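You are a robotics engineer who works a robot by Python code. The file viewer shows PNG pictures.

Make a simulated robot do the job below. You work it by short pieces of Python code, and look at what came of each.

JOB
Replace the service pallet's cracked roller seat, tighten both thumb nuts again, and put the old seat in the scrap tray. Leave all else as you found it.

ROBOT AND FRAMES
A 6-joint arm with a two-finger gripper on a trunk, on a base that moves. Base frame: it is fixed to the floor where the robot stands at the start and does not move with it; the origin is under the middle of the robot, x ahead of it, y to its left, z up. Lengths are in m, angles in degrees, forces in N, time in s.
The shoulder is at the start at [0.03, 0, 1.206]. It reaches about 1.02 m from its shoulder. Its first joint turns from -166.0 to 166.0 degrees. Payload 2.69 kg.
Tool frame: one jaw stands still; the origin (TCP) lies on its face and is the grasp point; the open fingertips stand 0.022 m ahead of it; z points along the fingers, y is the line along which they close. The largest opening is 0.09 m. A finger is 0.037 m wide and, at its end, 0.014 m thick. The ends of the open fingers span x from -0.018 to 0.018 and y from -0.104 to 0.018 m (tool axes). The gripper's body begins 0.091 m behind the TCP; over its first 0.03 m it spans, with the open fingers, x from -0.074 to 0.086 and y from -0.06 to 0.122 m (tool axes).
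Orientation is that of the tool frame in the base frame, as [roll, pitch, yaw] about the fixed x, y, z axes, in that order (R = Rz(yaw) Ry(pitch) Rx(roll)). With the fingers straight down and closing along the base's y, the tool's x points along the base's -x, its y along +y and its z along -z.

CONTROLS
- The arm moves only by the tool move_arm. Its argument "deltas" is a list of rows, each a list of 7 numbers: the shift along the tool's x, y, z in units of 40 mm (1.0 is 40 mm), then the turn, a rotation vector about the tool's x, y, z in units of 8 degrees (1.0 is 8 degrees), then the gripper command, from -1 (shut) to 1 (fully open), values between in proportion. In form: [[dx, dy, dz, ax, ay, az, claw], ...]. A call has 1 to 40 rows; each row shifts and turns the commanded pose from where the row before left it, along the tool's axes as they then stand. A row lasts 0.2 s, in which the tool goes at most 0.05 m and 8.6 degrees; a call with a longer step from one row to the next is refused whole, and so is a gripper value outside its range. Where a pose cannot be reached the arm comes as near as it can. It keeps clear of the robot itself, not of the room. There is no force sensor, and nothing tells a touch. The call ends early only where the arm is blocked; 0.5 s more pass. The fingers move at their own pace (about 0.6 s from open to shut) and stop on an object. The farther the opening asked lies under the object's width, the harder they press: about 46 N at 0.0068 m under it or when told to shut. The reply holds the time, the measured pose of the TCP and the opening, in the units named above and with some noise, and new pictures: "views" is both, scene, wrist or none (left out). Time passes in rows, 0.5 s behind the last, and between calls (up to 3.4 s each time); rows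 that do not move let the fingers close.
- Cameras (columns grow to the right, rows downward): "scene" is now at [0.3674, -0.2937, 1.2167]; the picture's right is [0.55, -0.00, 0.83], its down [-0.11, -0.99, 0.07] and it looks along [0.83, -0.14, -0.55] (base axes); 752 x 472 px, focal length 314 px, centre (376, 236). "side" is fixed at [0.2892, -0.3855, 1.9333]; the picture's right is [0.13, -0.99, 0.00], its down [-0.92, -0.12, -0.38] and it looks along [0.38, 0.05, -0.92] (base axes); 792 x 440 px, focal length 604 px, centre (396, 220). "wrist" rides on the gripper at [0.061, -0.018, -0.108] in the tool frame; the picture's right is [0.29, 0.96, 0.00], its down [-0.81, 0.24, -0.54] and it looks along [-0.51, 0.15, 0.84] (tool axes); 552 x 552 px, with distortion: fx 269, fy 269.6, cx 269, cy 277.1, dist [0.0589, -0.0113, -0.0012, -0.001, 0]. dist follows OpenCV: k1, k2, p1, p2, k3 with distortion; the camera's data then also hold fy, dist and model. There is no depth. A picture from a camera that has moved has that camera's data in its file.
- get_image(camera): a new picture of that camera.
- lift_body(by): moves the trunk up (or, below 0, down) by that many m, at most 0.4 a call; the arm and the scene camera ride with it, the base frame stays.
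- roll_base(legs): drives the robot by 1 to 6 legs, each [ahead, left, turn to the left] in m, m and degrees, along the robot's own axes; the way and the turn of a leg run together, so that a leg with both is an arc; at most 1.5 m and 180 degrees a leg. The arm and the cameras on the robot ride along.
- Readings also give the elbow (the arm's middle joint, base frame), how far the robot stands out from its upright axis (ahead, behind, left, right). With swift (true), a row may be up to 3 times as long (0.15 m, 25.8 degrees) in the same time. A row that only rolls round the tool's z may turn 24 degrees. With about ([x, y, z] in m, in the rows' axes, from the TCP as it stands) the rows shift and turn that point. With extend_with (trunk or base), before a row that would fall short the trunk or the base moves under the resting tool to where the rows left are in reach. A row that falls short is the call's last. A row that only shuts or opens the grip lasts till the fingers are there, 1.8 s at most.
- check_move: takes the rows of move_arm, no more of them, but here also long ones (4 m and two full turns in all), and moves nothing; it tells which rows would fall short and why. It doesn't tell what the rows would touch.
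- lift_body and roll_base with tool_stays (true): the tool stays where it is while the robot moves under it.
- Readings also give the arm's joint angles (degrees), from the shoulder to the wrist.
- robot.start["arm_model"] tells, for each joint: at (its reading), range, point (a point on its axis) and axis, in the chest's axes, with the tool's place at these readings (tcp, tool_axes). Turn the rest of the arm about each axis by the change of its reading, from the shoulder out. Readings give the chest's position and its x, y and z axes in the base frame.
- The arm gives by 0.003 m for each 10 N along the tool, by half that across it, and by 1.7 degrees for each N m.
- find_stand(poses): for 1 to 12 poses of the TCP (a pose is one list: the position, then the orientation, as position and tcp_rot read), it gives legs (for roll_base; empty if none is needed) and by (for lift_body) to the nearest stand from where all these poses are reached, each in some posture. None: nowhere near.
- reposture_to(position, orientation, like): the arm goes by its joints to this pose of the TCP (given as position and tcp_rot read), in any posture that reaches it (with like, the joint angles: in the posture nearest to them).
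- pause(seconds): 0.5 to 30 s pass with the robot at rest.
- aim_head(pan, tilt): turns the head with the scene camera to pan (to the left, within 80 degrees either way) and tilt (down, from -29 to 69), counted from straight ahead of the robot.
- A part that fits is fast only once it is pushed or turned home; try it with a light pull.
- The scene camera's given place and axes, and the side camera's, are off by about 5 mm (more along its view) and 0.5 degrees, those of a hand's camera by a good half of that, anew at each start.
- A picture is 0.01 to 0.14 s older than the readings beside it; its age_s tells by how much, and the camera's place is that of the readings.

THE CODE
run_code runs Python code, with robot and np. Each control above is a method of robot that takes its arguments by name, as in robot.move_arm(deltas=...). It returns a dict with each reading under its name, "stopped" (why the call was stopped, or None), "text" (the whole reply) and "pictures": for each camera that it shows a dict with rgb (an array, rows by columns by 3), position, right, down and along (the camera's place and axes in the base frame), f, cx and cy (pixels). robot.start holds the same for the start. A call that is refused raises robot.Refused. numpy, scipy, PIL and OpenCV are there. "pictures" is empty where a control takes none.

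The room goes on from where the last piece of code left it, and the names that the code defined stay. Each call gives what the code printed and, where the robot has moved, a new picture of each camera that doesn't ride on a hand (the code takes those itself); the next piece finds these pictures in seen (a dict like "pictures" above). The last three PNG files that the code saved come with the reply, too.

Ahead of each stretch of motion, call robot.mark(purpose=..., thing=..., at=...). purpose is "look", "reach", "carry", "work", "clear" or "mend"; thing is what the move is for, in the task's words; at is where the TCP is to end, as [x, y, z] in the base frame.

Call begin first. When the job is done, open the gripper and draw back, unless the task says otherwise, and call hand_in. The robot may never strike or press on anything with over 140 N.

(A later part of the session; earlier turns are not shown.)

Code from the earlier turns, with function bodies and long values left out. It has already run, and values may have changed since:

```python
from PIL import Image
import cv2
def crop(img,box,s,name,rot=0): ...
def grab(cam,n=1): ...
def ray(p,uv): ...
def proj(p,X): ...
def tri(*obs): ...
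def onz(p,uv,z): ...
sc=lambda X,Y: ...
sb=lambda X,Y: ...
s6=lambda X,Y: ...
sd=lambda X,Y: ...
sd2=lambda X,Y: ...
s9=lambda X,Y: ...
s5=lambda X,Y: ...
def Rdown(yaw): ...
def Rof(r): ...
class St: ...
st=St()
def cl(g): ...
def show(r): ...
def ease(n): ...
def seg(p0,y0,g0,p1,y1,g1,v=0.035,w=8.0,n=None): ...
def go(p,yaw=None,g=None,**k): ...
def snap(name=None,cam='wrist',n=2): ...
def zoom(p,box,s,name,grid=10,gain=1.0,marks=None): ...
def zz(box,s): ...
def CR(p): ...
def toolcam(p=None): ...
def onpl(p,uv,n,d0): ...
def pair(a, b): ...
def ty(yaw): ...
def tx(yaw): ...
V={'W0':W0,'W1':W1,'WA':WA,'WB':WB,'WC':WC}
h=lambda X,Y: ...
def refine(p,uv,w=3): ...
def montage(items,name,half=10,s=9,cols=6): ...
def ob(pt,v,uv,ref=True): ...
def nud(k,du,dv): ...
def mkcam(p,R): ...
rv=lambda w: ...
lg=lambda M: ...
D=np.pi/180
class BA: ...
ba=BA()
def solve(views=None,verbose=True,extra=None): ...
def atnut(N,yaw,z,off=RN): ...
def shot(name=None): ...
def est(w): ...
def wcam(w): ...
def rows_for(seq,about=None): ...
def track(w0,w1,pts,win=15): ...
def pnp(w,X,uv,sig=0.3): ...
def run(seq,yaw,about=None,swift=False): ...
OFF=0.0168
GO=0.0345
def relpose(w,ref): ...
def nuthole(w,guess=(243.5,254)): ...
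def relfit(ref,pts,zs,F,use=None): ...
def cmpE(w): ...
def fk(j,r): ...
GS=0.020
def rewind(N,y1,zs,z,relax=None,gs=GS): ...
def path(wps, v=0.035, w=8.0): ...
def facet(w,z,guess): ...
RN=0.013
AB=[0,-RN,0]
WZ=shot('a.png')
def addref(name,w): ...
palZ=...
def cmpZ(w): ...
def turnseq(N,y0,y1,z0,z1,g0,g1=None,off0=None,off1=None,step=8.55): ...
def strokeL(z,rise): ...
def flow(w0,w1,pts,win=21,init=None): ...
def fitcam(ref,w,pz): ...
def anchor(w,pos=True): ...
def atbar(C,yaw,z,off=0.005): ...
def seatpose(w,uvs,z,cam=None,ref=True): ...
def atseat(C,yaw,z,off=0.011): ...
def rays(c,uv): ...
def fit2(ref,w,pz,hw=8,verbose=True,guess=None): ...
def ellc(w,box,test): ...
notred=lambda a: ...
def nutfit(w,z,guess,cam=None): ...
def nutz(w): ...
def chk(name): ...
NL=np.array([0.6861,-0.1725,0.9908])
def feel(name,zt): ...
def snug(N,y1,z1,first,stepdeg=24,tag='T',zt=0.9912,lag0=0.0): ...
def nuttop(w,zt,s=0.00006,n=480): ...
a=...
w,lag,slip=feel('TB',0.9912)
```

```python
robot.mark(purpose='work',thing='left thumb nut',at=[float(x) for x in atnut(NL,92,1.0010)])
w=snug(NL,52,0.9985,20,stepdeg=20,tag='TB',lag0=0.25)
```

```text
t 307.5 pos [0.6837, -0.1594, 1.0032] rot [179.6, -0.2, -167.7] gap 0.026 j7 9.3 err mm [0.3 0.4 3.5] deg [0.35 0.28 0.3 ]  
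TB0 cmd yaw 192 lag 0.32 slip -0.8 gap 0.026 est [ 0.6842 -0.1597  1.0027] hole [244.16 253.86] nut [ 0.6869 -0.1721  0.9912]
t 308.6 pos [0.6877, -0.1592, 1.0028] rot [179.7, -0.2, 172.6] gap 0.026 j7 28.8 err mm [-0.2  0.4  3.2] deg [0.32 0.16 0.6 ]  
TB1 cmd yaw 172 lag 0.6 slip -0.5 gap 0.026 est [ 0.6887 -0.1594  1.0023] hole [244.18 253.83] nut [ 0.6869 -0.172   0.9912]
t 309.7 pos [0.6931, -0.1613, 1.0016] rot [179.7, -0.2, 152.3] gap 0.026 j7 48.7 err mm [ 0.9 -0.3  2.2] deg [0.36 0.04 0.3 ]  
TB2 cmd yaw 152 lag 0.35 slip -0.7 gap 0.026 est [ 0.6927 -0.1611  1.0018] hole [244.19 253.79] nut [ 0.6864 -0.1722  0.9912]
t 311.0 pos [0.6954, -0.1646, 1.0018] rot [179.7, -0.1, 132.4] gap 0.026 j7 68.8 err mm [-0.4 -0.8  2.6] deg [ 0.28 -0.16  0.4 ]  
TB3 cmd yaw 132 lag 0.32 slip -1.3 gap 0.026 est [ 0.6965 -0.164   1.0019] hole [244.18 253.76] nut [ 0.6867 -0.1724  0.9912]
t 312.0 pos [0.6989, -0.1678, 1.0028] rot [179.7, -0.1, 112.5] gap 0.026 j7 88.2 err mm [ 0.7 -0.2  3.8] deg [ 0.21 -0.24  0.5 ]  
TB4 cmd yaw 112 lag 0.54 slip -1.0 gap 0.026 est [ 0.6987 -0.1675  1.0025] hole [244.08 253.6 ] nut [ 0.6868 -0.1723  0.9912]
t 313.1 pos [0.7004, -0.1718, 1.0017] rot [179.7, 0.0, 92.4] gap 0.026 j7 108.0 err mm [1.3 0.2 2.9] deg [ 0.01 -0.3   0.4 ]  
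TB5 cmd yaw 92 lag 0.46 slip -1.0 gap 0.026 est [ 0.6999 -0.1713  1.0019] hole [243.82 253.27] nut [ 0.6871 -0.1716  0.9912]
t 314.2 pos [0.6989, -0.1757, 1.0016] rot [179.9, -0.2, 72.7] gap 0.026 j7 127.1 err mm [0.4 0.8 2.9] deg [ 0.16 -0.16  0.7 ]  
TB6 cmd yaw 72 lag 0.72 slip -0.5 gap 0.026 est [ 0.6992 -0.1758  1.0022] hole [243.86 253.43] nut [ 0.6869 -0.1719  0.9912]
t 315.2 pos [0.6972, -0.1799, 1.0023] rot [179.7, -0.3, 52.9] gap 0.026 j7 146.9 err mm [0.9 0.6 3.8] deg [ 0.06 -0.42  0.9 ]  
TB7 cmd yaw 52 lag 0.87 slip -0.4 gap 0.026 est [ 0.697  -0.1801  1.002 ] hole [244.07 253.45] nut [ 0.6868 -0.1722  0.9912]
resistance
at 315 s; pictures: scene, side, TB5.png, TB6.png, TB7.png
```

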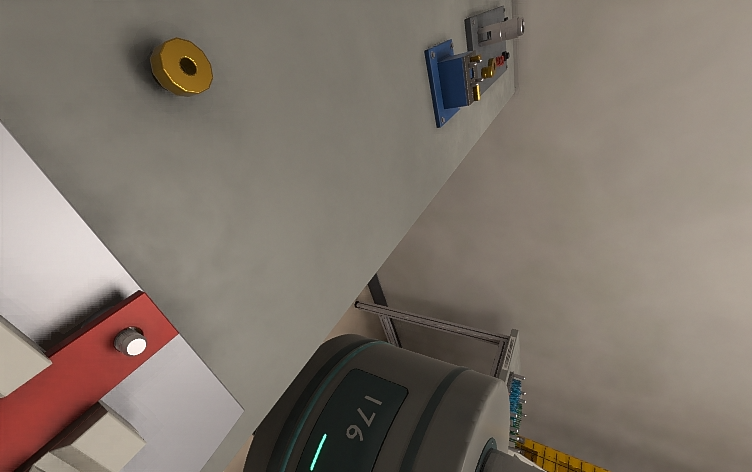

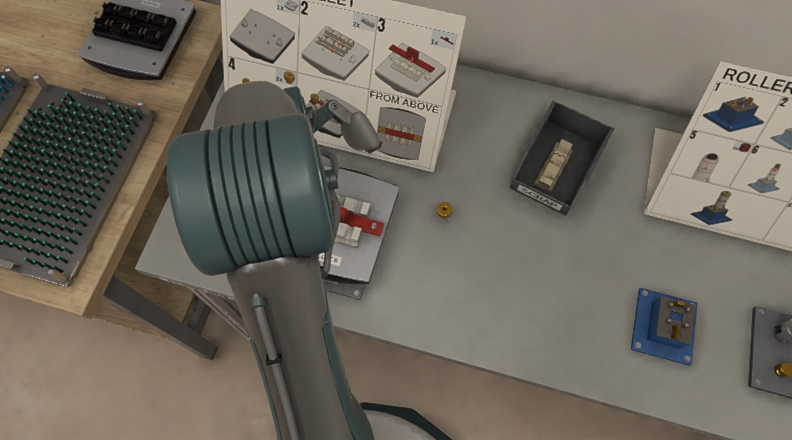

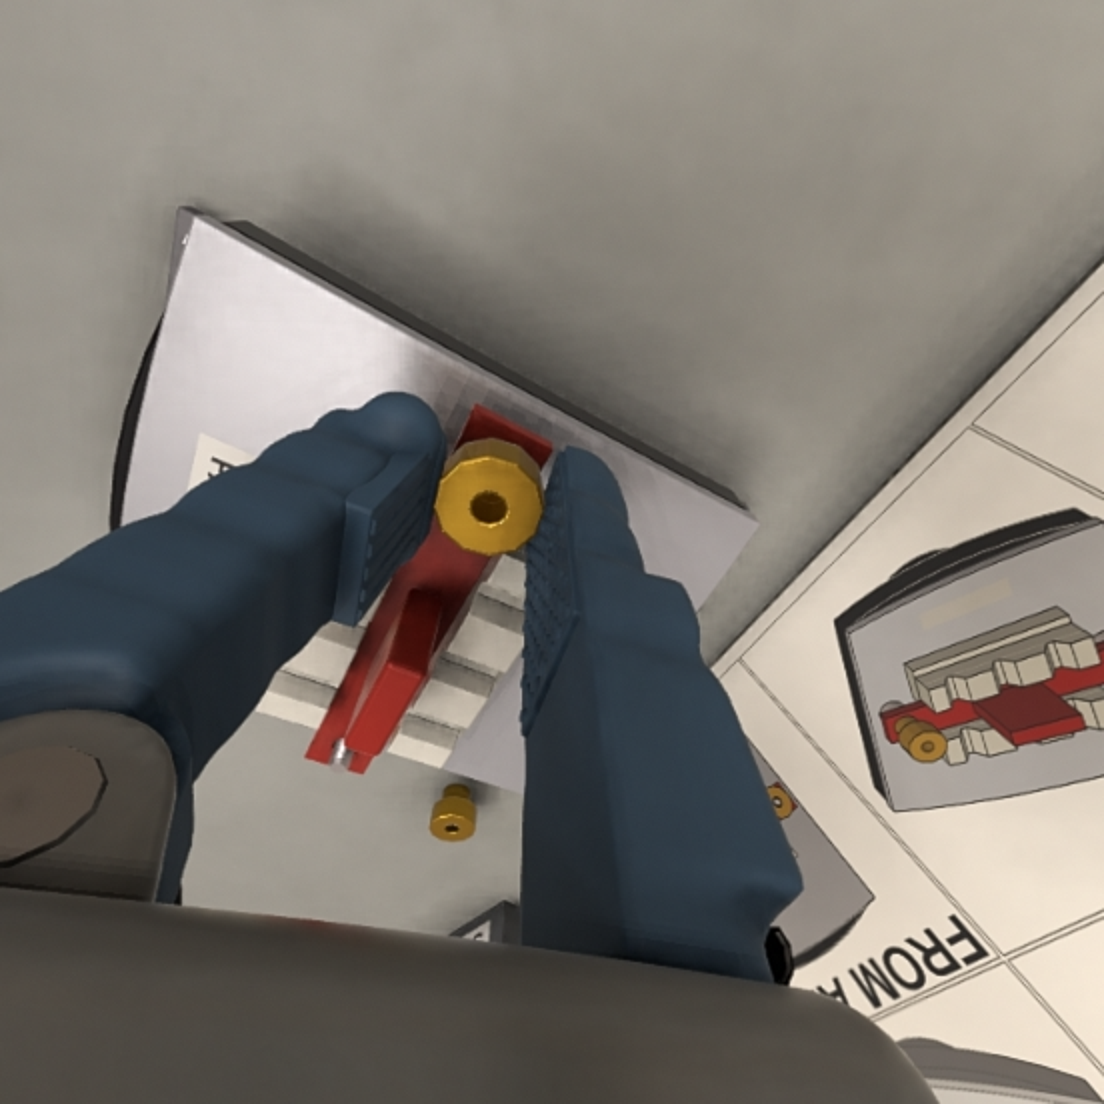

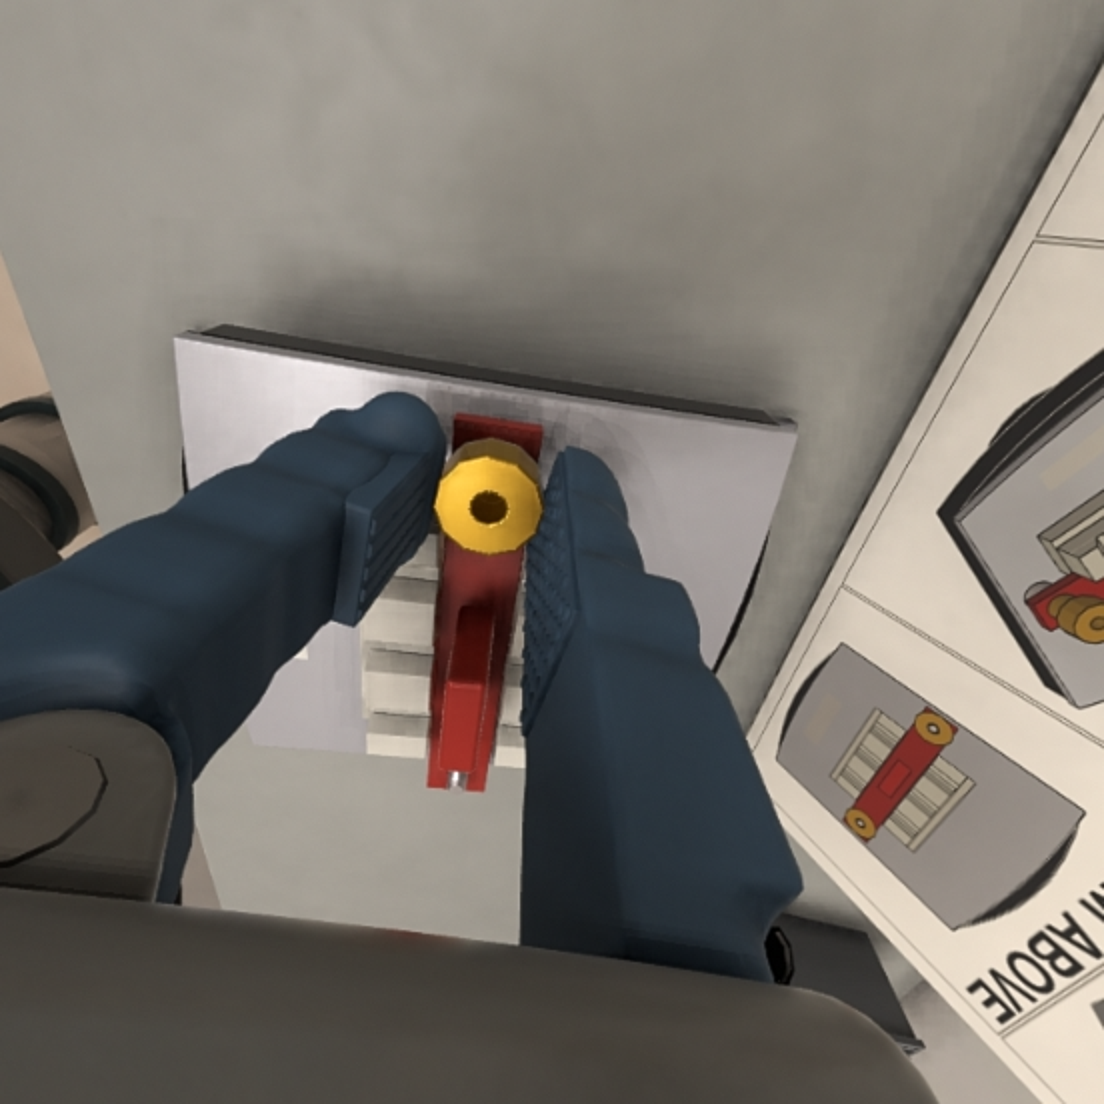

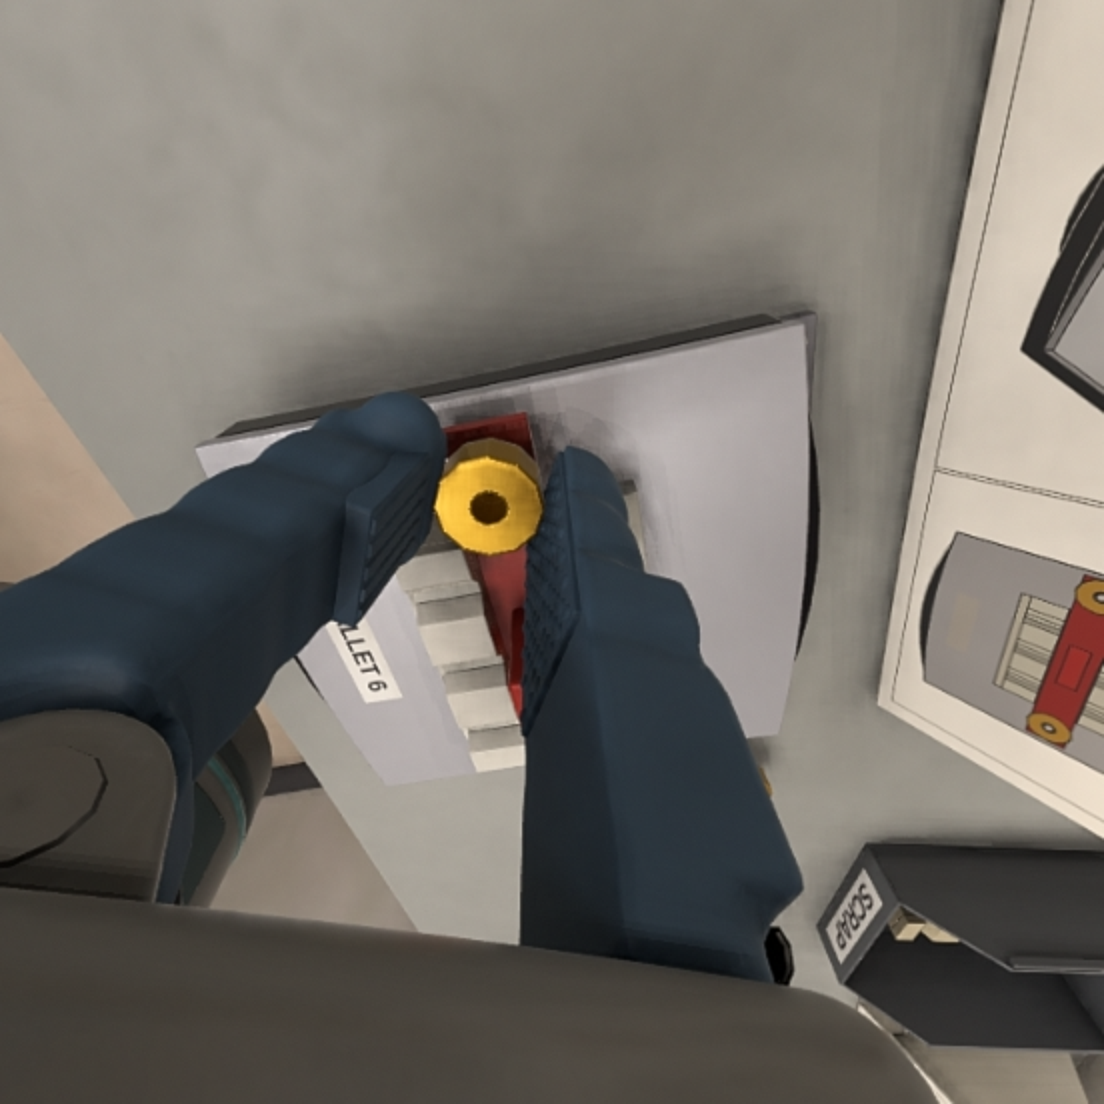

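```python
print(palZ)
def rect(w,z,C,half=0.03,s=0.00008,cam=None,hd=81.2):
    c=cam or wcam(w); n=int(2*half/s); gu,gv=np.meshgrid((np.arange(n)-n/2)*s,(np.arange(n)-n/2)*s)
    e1=np.array([np.sin(hd*D),-np.cos(hd*D),0]); e2=np.array([np.cos(hd*D),np.sin(hd*D),0])
    X=np.array([C[0],C[1],z])+gu.ravel()[:,None]*e1-gv.ravel()[:,None]*e2; m=proj(c,X).astype(np.float32).reshape(n,n,2)
    return cv2.remap(w['rgb'],m[...,0],m[...,1],cv2.INTER_CUBIC)
a=np.vstack([np.hstack([np.clip(rect(V[n],0.9667,NL+[0,0.0,0],half=0.03,s=0.00012)*1.5,0,255).astype(np.uint8) for n in row]) for row in (('TA2','TA3','TA4'),('TB4','TB6','TB7'))]); Image.fromarray(a).save('z.png')
```

```text
[(313, 32, 0.9505), (543, 224, 0.9505), (236, 202, 0.964), (314, 183, 0.955), (447, 289, 0.977), (418, 312, 0.977), (421, 335, 0.976), (444, 322, 0.9667), (418, 342, 0.9667), (243, 328, 0.9505), (245, 299, 0.977), (387, 332, 1.001), (440, 268, 0.96), (312, 204, 0.977), (384, 250, 0.972)]
at 315 s; pictures: z.png
```

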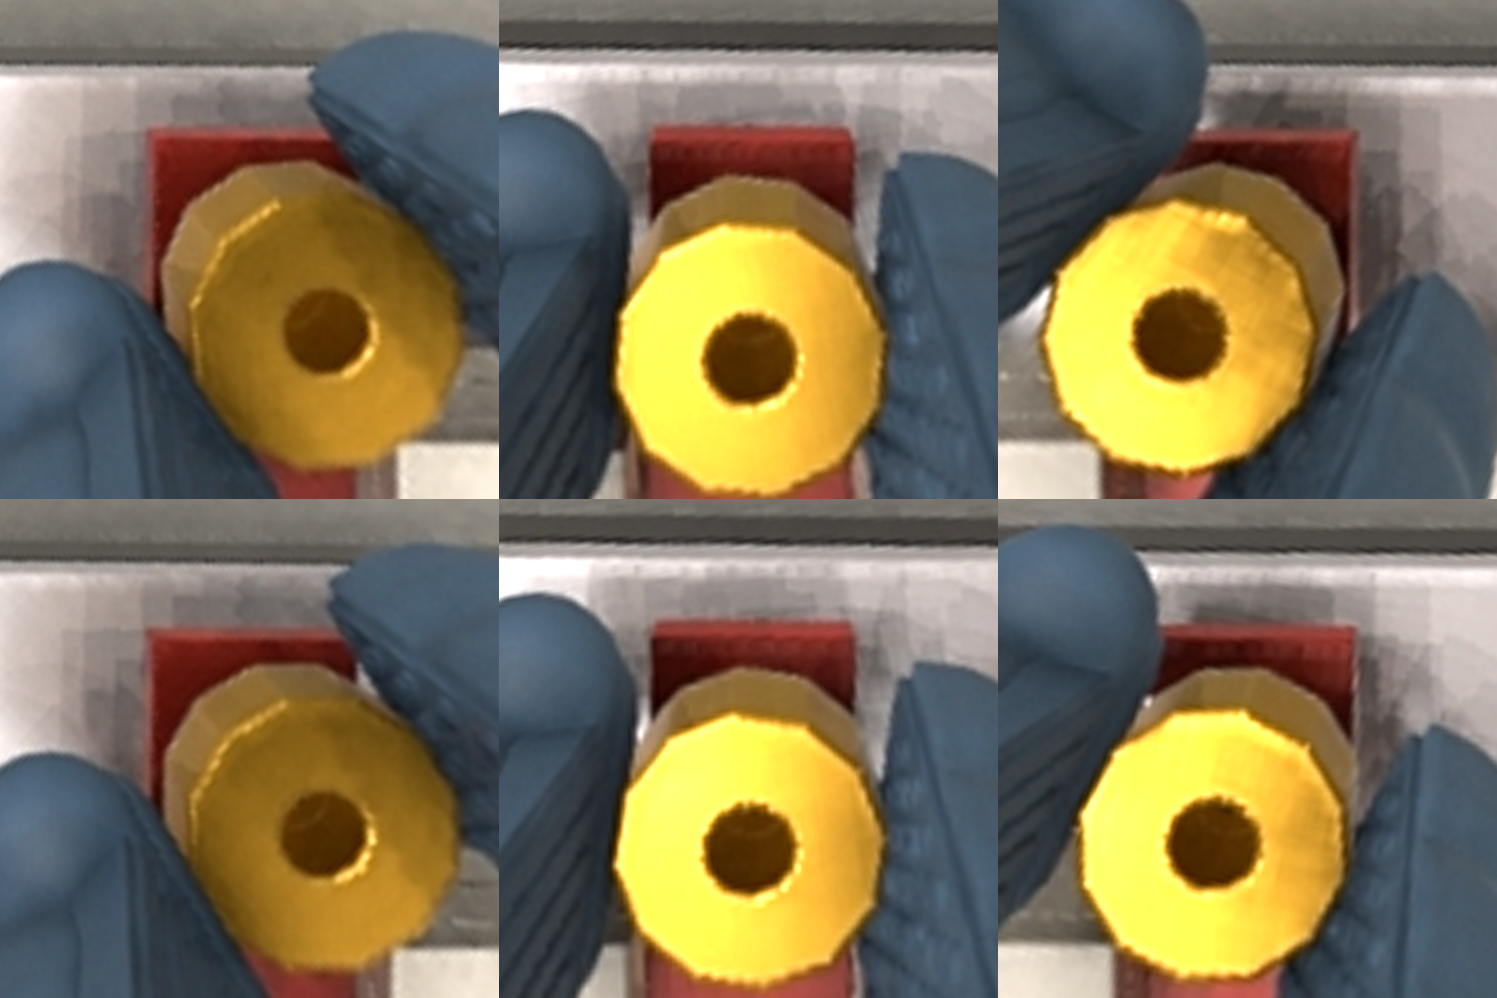

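```python
def P2(l): return [(*h(a,b),z) for a,b,z in l]
def dz_pair(A,B,pz,zA):
    addref(A,V[A]); p,R=fit2(A,V[B],pz)
    c=mkcam(p+R@ba.tt,R@ba.Rt); XA=nutfit(V[A],zA,nuthole(V[A])[0])[0]; XB=nutfit(V[B],zA,nuthole(V[B])[0],cam=c)[0]
    d=XB-c['position']; t=((XA-c['position'])[:2]@d[:2])/(d[:2]@d[:2]); Y=c['position']+t*d
    o,dd=ray(c,nuthole(V[B])[0]); X0=onz(ba.cam[A],nuthole(V[A])[0],zA); t2=((X0-o)[:2]@dd[:2])/(dd[:2]@dd[:2])
    print(A,B,'dz mm (rim)',round((Y[2]-zA)*1000,2),'side',((Y-XA)[:2]*1000).round(2),'(hole)',round(((o+t2*dd)[2]-zA)*1000,2))
pTA3=P2([(172,313,.9505),(793,447,.9505),(464,416,.964),(546,430,.964),(406,785,.9667),(461,792,.9667),(347,642,.977),(346,712,.975),(346,748,.977),(442,686,1.0025),(470,688,1.0025),(395,572,.977),(485,745,.977)])
dz_pair('TA3','TB6',pTA3,0.9915)
pTA2=P2([(289,90,.9505),(500,411,.964),(190,340,.9505),(150,380,.9505),(110,435,.9505),(372,782,.9505),(358,382,.958),(475,560,.977),(410,660,.977),(370,630,.972),(305,735,.977),(262,708,1.0),(360,628,1.0),(450,575,.975)])
dz_pair('TA2','TB4',pTA2,0.9916)
pL7=P2([(773,222,.9505),(888,664,.9505),(512,406,.964),(643,441,.958),(400,637,.9505),(430,668,.9505),(458,698,.9505),(500,790,.9505),(425,578,.977),(465,615,.977),(742,668,.958),(742,706,.977)])
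for B in ('L9','L11','TA4','TA5','TB7'): dz_pair('L7',B,pL7,0.9954)
addref('WZ',V['WZ']) if False else None
for B in ('L6','L8','L10','L12'):
    p,R=fit2('WZ',V[B],palZ); c=mkcam(p+R@ba.tt,R@ba.Rt); XA=nutfit(WZ,0.9922,nuthole(WZ)[0],cam=ba.cam['WZ'])[0]; XB=nutfit(V[B],0.9922,nuthole(V[B])[0],cam=c)[0]
    d=XB-c['position']; t=((XA-c['position'])[:2]@d[:2])/(d[:2]@d[:2]); print(B,((c['position']+t*d-XA)*1000).round(2))
```

```text
n 12 of 13 d mm [ 0.62 -0.8   1.67] deg [ 0.05  0.71 -3.98] med res 0.21 max 4.13
TA3 TB6 dz mm (rim) -0.49 side [ 0.64 -0.14] (hole) -0.66
n 14 of 14 d mm [ 0.6  -0.48  2.37] deg [-0.04 -0.   -3.61] med res 0.21 max 1.36
TA2 TB4 dz mm (rim) 0.22 side [0.33 0.18] (hole) 0.37
n 12 of 12 d mm [-0.06 -0.07  1.09] deg [ 0.05 -0.06 -0.03] med res 0.07 max 0.39
L7 L9 dz mm (rim) -1.22 side [ 0.02 -0.02] (hole) -1.12
n 12 of 12 d mm [ 0.36  0.23 -1.34] deg [-0.    0.04 -0.11] med res 0.06 max 0.28
L7 L11 dz mm (rim) -2.17 side [-0.02  0.02] (hole) -2.19
n 12 of 12 d mm [ 0.9   0.4  -2.89] deg [-0.14  0.02  0.35] med res 0.15 max 2.08
L7 TA4 dz mm (rim) -4.03 side [ 0.14 -0.15] (hole) -4.13
n 10 of 12 d mm [ 0.21  0.04 -2.56] deg [-0.34 -0.02 -4.34] med res 0.13 max 1.32
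L7 TA5 dz mm (rim) -4.2 side [ 0.09 -0.11] (hole) -4.31
n 7 of 12 d mm [ 3.71  2.6  -1.  ] deg [ 0.05  0.04 16.85] med res 0.33 max 1.35
L7 TB7 dz mm (rim) -4.83 side [ 0.64 -0.38] (hole) -4.71
n 15 of 15 d mm [-0.1   0.15  2.29] deg [-0.05 -0.15  0.66] med res 0.22 max 1.37
L6 [-0.04  0.18  3.64]
n 14 of 15 d mm [0.08 0.09 3.59] deg [-0.02 -0.34  0.74] med res 0.2 max 1.21
L8 [-0.01  0.06  2.2 ]
n 14 of 15 d mm [0.69 0.28 0.98] deg [-0.01 -0.38  0.76] med res 0.19 max 2.08
L10 [-0.04  0.17  1.12]
n 15 of 15 d mm [-0.19  0.14 -0.67] deg [-0.07 -0.49  0.86] med res 0.23 max 1.92
L12 [-0.03  0.14  0.08]
at 315 s; pictures: none, as the robot has not moved
```

```python
print('WZ',nutz(WZ))
robot.mark(purpose='work',thing='left thumb nut',at=[float(x) for x in atnut(NL,32,1.0015)])
run(turnseq(NL,52,32,0.9985,0.9985,GS),32,AB)
w,lag,slip=feel('TB8',0.9912)
dz_pair('L7','TB8',pL7,0.9954)
a=np.hstack([np.array(Image.fromarray(V[n]['rgb']).crop((205,195,285,290)).resize((640,760),Image.BICUBIC)) for n in ('TA5','TB8')]); Image.fromarray(a).save('z.png')
```

```text
WZ (array([ 0.0004, -0.0131,  0.0088]), array([ 0.6867, -0.1724,  0.9928]))
t 316.3 pos [0.6944, -0.1827, 1.0016] rot [179.9, -0.4, 33.0] gap 0.026 j7 166.5 err mm [1.4 0.8 3.1] deg [ 0.13 -0.39  1.  ]  
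TB8 cmd yaw 32 lag 0.98 slip 0.5 gap 0.026 est [ 0.6935 -0.183   1.002 ] hole [244.15 253.34] nut [ 0.6866 -0.1721  0.9912]
n 10 of 12 d mm [-0.21 -0.3  -1.25] deg [ 0.02  0.04 -2.81] med res 0.16 max 1.35
L7 TB8 dz mm (rim) -4.63 side [ 0.1  -0.12] (hole) -4.63
at 316 s; pictures: scene, side, TB8.png, z.png
```

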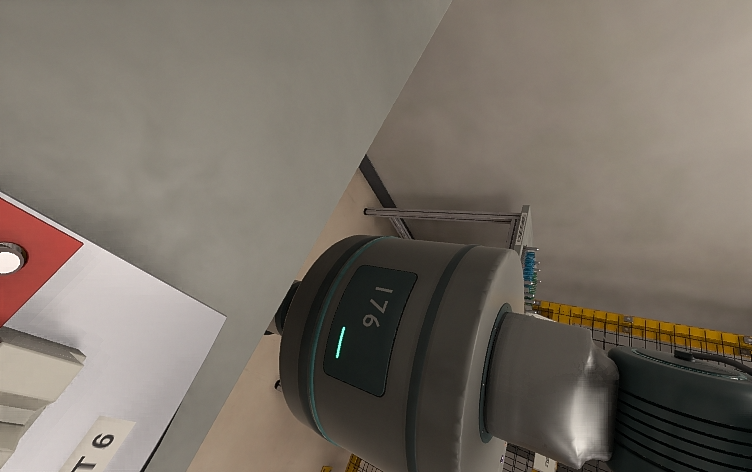

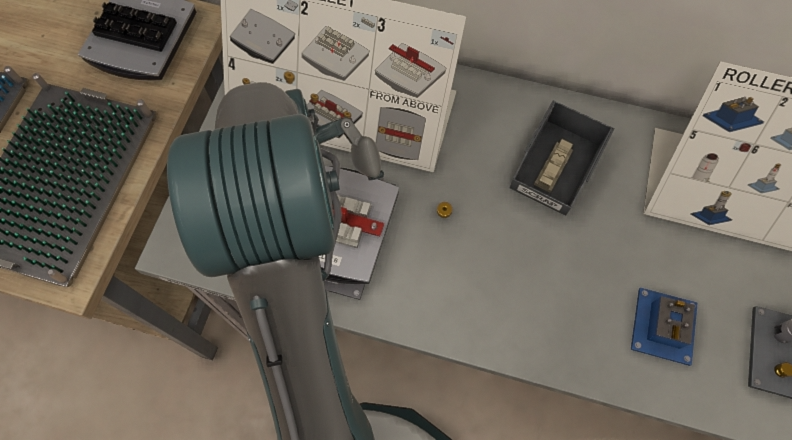

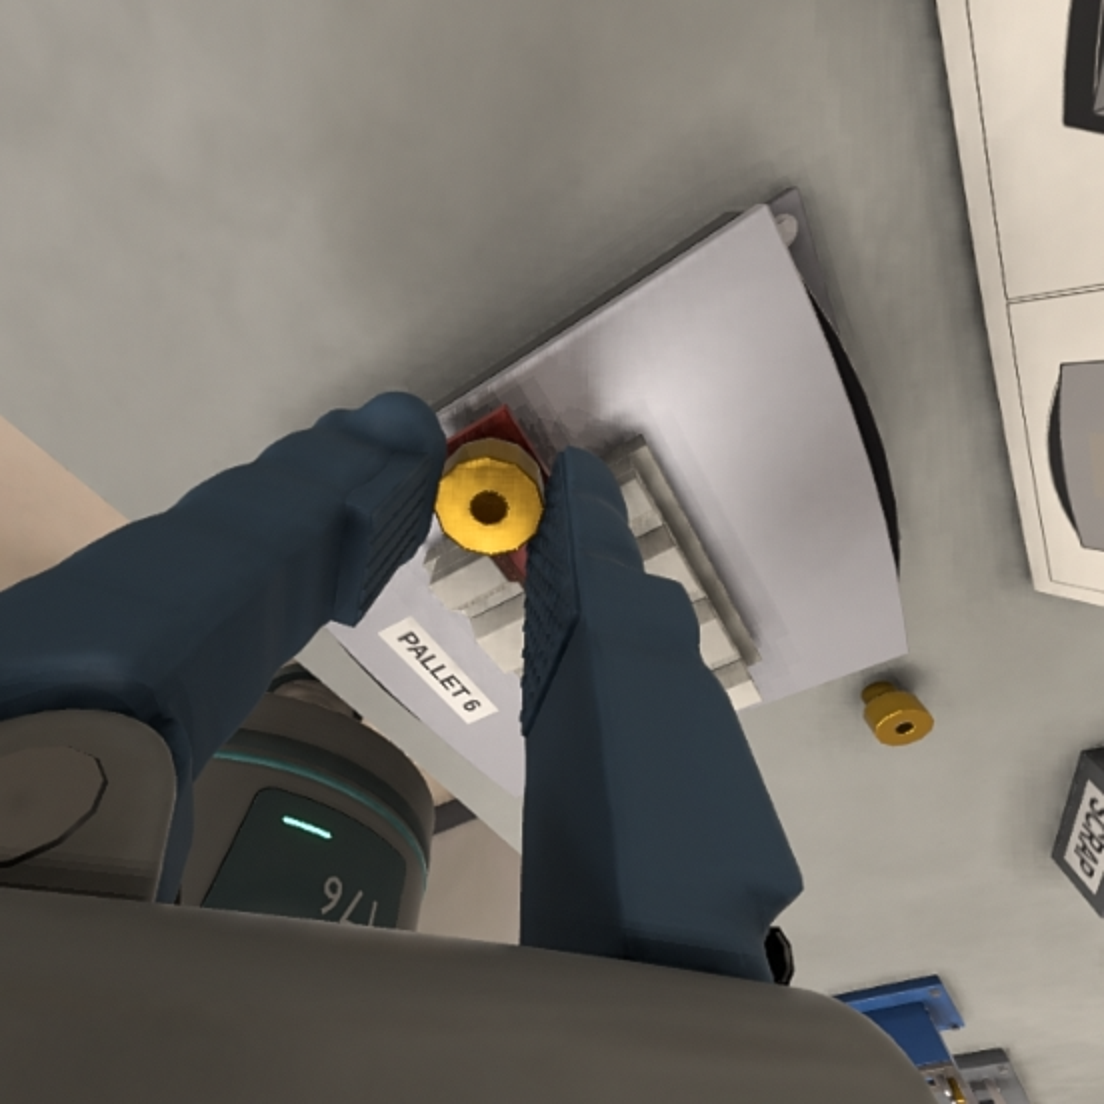

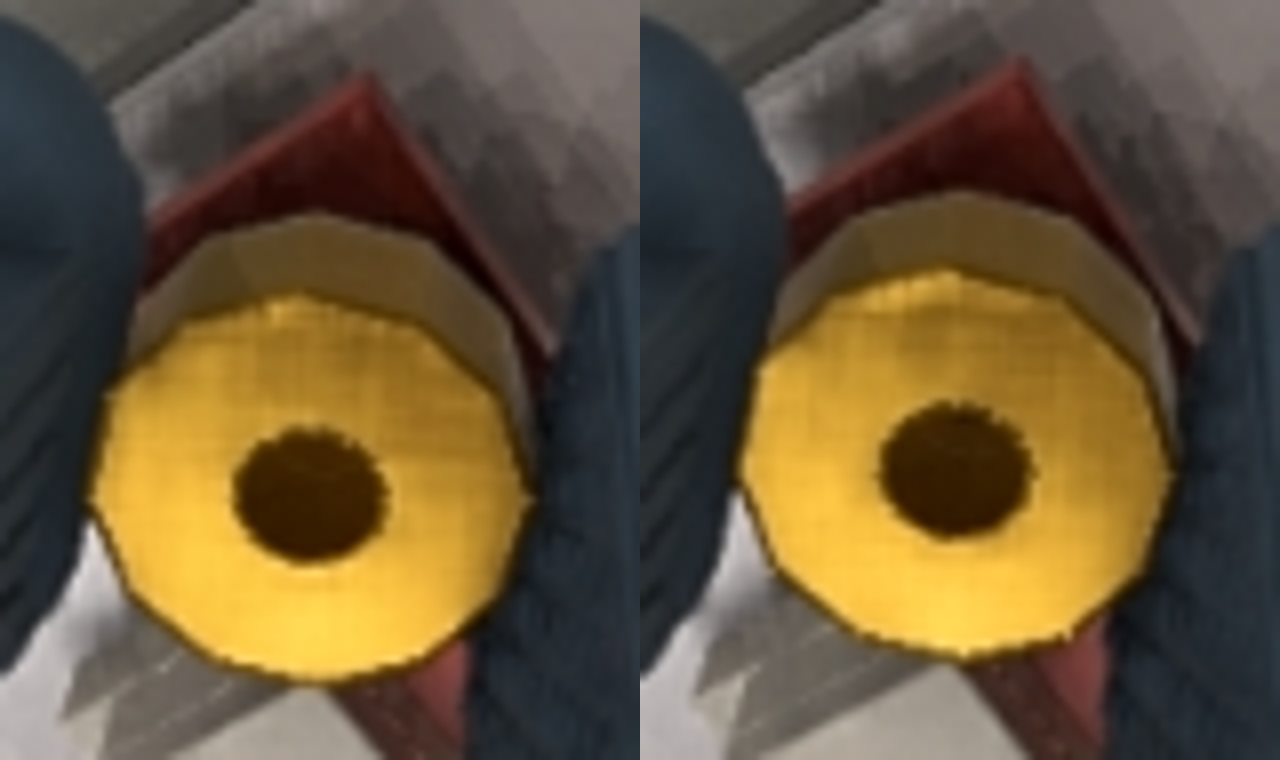

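```python
p=st.p.copy(); p[2]=1.0000
robot.mark(purpose='work',thing='left thumb nut',at=[float(x) for x in p])
run([(p,st.R,GS),(p,st.R,GS),(p,st.R,GO)],32)
w,lag,slip=feel('TB9',0.9912)
print((lg(est(w)[1]@st.R.T)/D).round(2), w['r']['joint angles'], V['TB8']['r']['joint angles'])
dz_pair('L7','TB9',pL7,0.9954)
addref('TB8',V['TB8']); 
print(nutfit(V['TB8'],0.9912,nuthole(V['TB8'])[0]),nutfit(w,0.9912,nuthole(w)[0]))
```

```text
t 317.9 pos [0.6924, -0.1834, 1.0015] rot [180.0, 0.1, 32.3] gap 0.034 j7 167.3 err mm [-0.6  0.1  1.5] deg [-0.05  0.08  0.3 ]  
TB9 cmd yaw 32 lag 0.26 slip 0.9 gap 0.034 est [ 0.6927 -0.184   1.0015] hole [243.61 251.42] nut [ 0.6866 -0.1721  0.9912]
[-0.11  0.09  0.26] [-19.3, 32.8, 0.0, 112.3, -0.2, 34.8, 167.3] [-19.2, 32.6, 0.0, 112.5, -0.1, 34.3, 166.5]
n 10 of 12 d mm [-0.75 -1.17 -1.5 ] deg [-0.22  0.53 -3.59] med res 0.21 max 1.41
L7 TB9 dz mm (rim) -4.93 side [ 0.09 -0.12] (hole) -5.1
(array([ 0.6866, -0.1721,  0.9912]), np.float64(3.5), np.float64(0.01318), array([244.04, 253.79])) (array([ 0.6866, -0.1721,  0.9912]), np.float64(3.2), np.float64(0.01313), array([243.59, 252.04]))
at 318 s; pictures: scene, side, TB9.png
```

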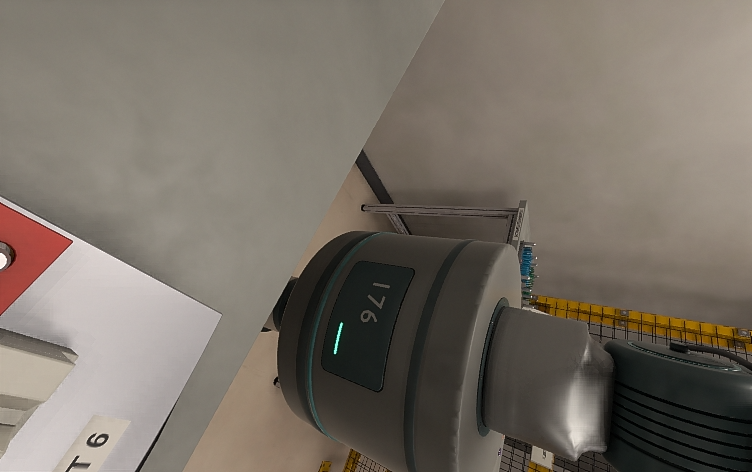

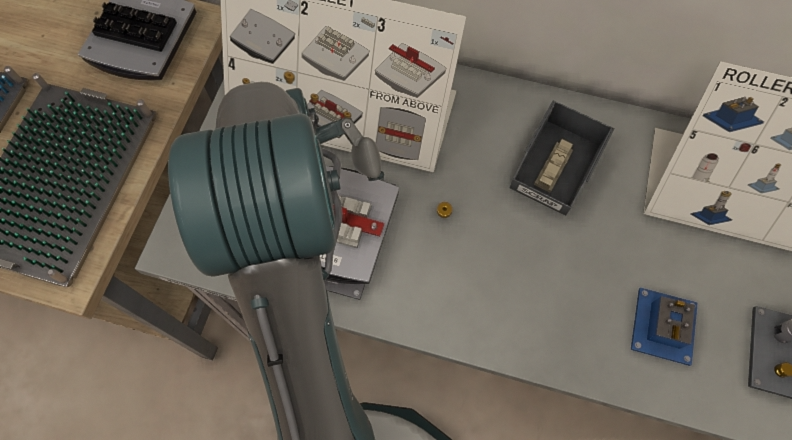

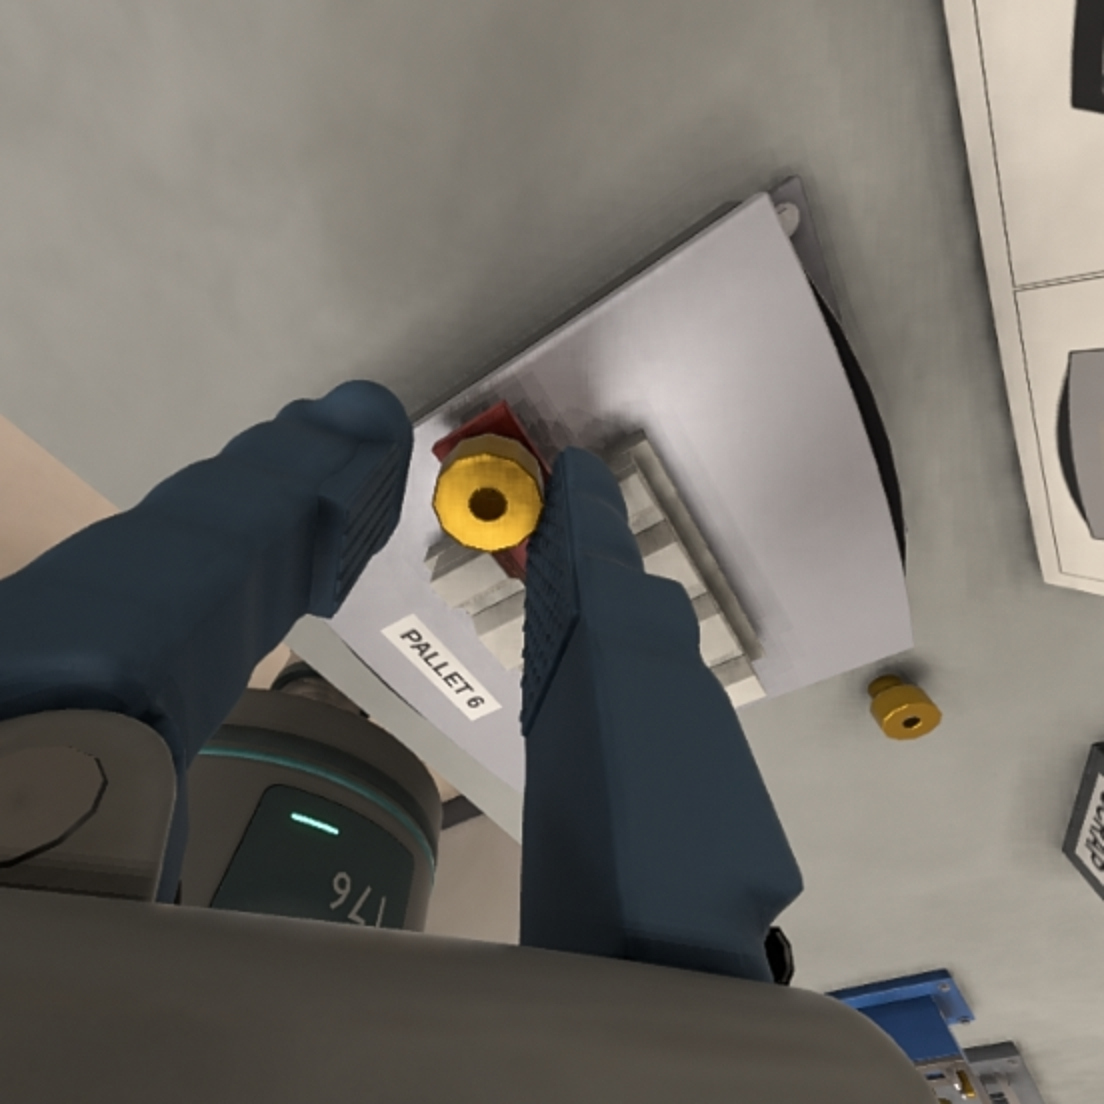

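```python
def swing(N,y1,zs,z):
    y0=st.yaw; s=[(atnut(N,y0,zs,OFF),Rdown(y0),GO)]+turnseq(N,y0,y1,zs,zs,GO,off0=OFF,step=18)+[(atnut(N,y1,z,0.0145),Rdown(y1),GO)]
    return run(s,y1,[0,-OFF,0],swift=True)
def close_on(N,z,gs=GS):
    q=atnut(N,st.yaw,z,RN); return run([(q,st.R,0.030),(q,st.R,0.030),(q,st.R,gs)],st.yaw)
anchor(w); NL=np.array([0.6865,-0.1722,0.9908])
robot.mark(purpose='work',thing='left thumb nut',at=[float(x) for x in atnut(NL,153.3,1.0007)])
swing(NL,153.3,1.0012,1.0007)
w,lag,slip=feel('TC',0.9912); print(((est(w)[0]-st.p)*1000).round(1))
```

```text
t 320.5 pos [0.6941, -0.1593, 1.0] rot [-179.8, -0.2, 153.2] gap 0.034 j7 48.8 err mm [ 1.1 -0.1 -0.7] deg [-0.09  0.27 -0.1 ]  
TC cmd yaw 153.3 lag -0.08 slip 2.4 gap 0.034 est [ 0.6938 -0.1589  0.9987] hole [241.46 253.21] nut [ 0.6857 -0.1709  0.9912]
[ 0.8  0.3 -2. ]
at 320 s; pictures: scene, side, TC.png
```

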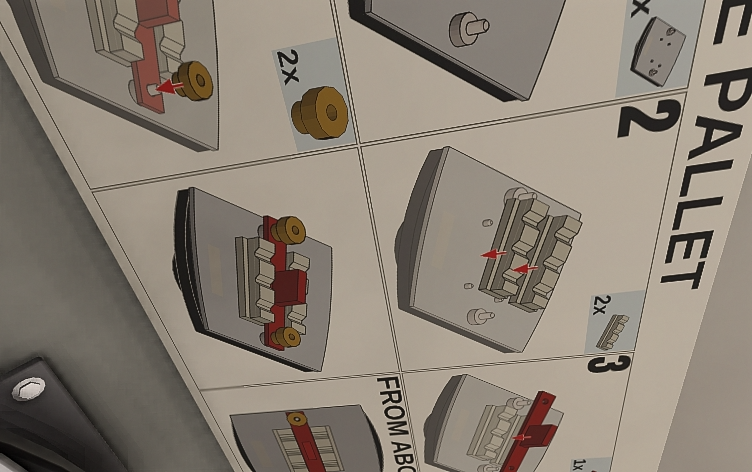

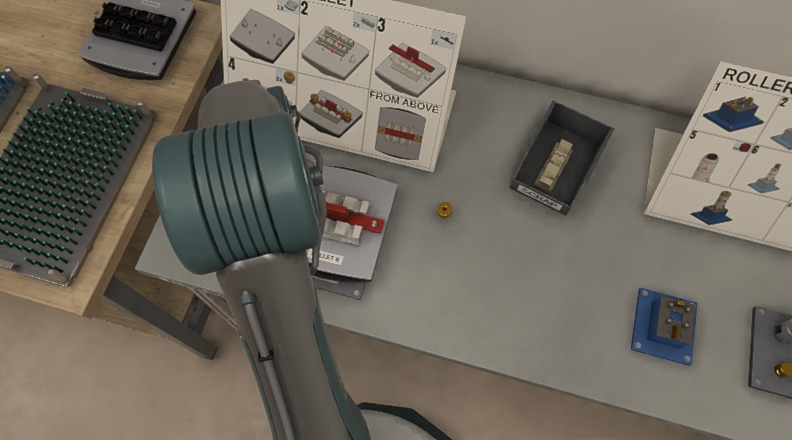

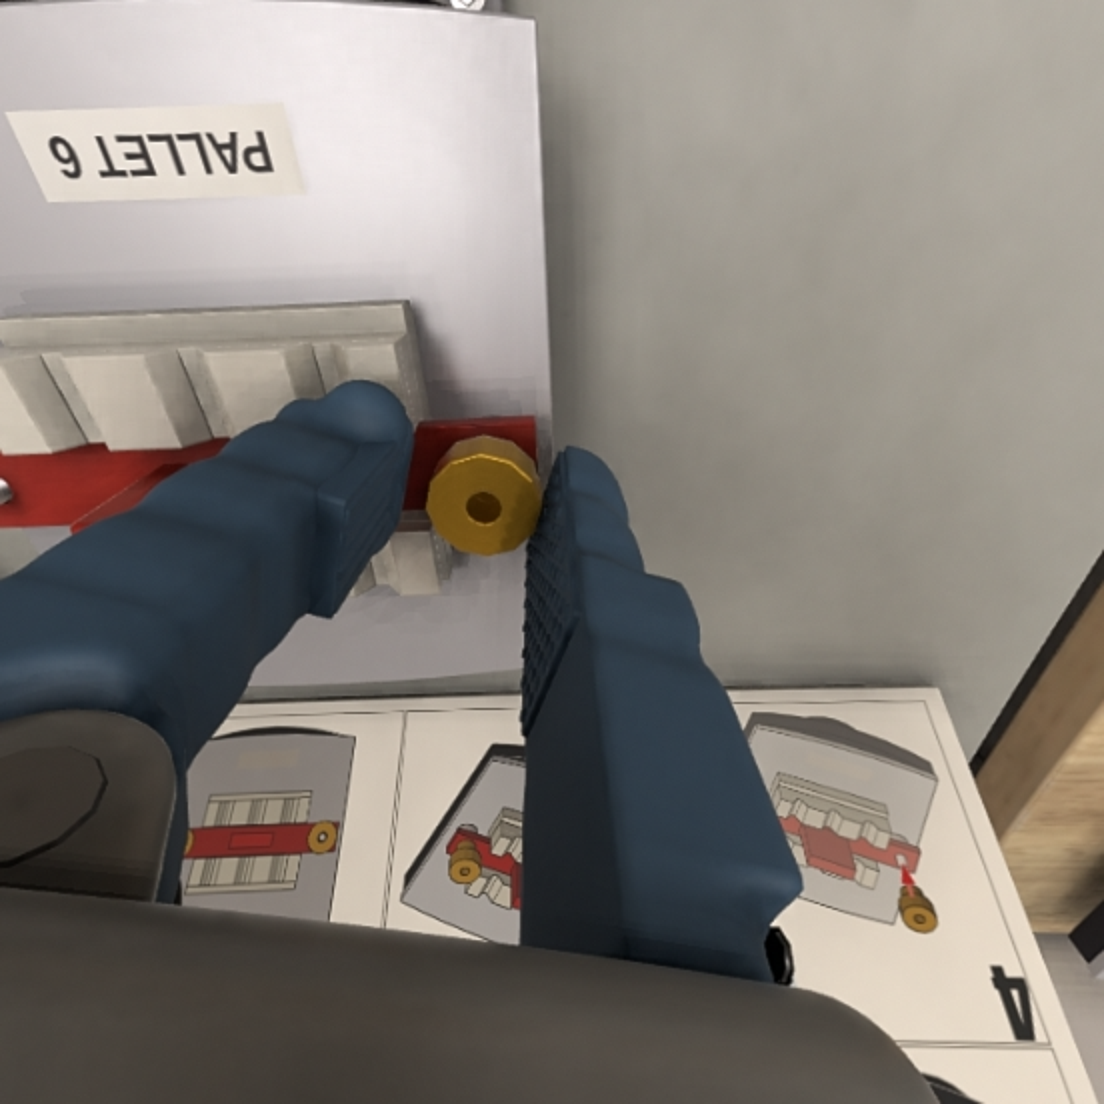

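```python
sd=grab('side',4); s0=robot.start['pictures']['side']
def crop(p,box,s): return np.array(Image.fromarray(p['rgb'].astype(np.uint8)).crop(box).resize(((box[2]-box[0])*s,(box[3]-box[1])*s),Image.BICUBIC))
box=(300,155,420,310)
Image.fromarray(np.hstack([crop(s0,box,6),crop(sd,box,6)])).save('z.png')
a=np.hstack([rect(V[n],0.9505,np.array([0.66,-0.21]),half=0.1,s=0.0003) for n in ('TA1','TB2','TC')]); Image.fromarray(a).save('y.png')
```

```text
at 320 s; pictures: z.png, y.png
```

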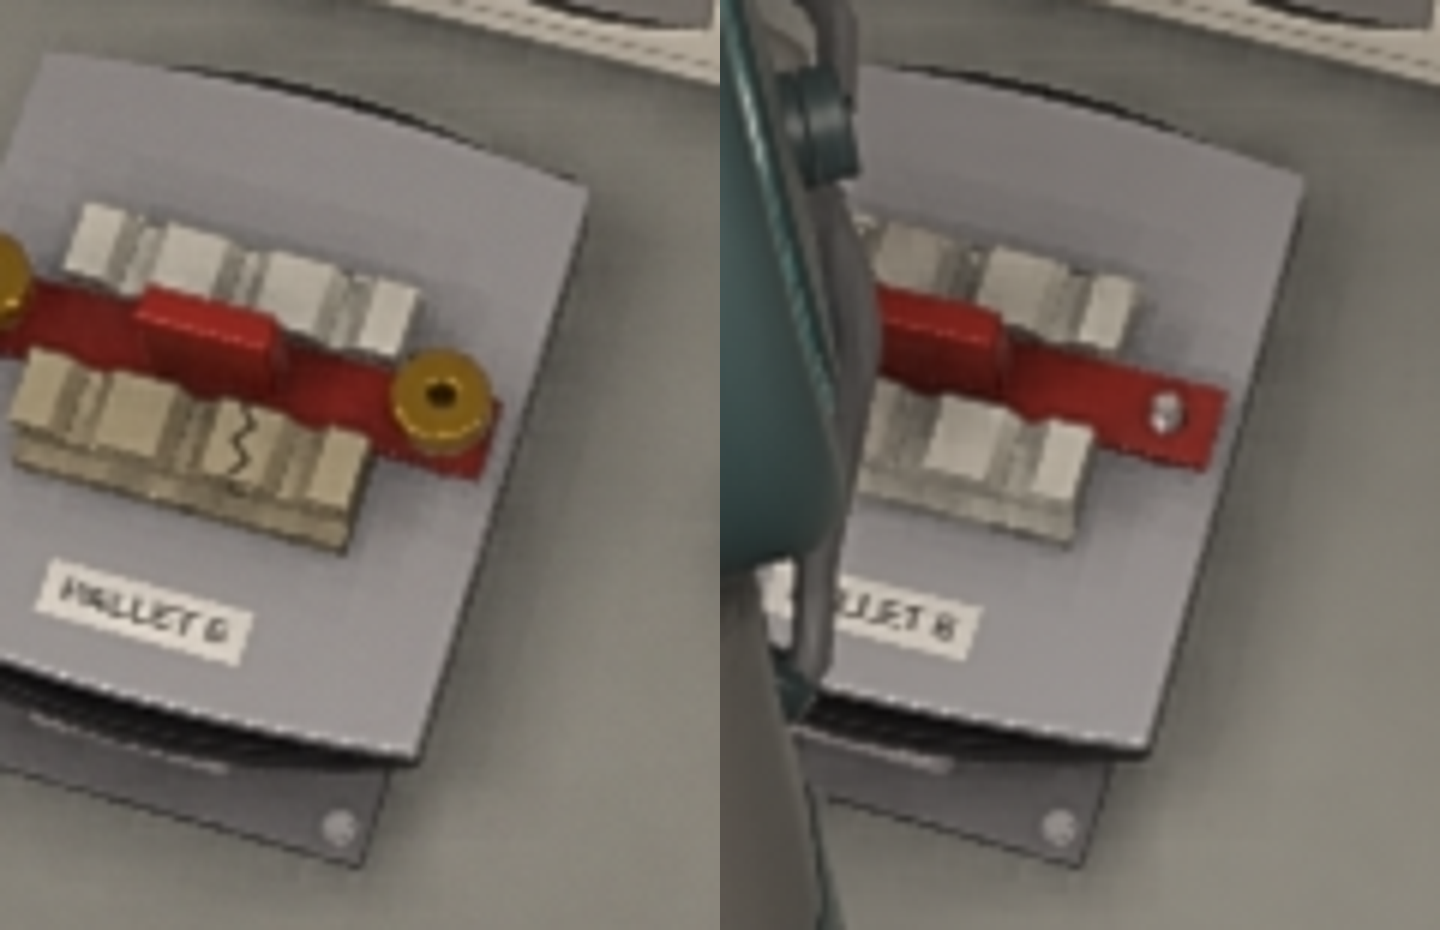

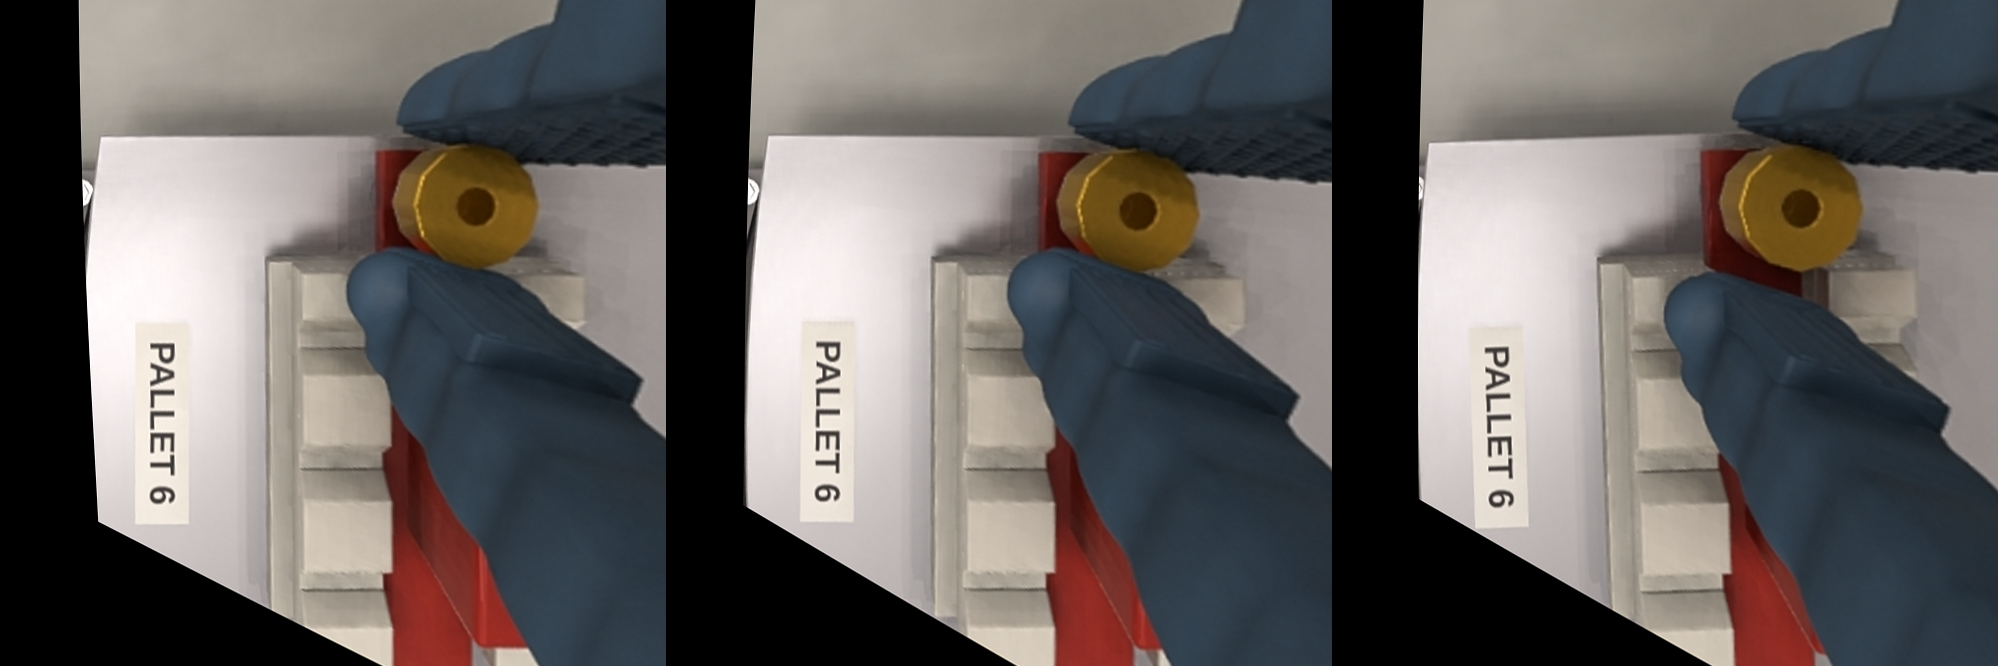

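```python
N1=np.array([0.6855,-0.1716,0.9908])
robot.mark(purpose='work',thing='left thumb nut',at=[float(x) for x in atnut(NL,130,1.0008)])
q0=atnut(N1,155.3,1.0022,0.0140); q=atnut(N1,155.3,1.0020,RN); R=Rdown(155.3)
run([(q0,R,GO),(q,R,0.030),(q,R,0.030),(q,R,GS)],155.3)
w,lag,slip=feel('TC0',0.9912); print(((est(w)[0]-st.p)*1000).round(1),nutz(w))
```

```text
t 321.7 pos [0.6907, -0.1606, 1.0015] rot [179.8, -0.2, 155.2] gap 0.0259 j7 46.2 err mm [-0.2 -0.8 -0.5] deg [ 0.27  0.1  -0.1 ]  
TC0 cmd yaw 155.3 lag -0.07 slip 0.5 gap 0.0259 est [ 0.6913 -0.1597  1.0007] hole [243.37 256.27] nut [ 0.6862 -0.1717  0.9912]
[ 0.3  0.1 -1.3] (array([ 0.0004, -0.0131,  0.0076]), array([ 0.6854, -0.1714,  0.993 ]))
at 322 s; pictures: scene, side, TC0.png
```

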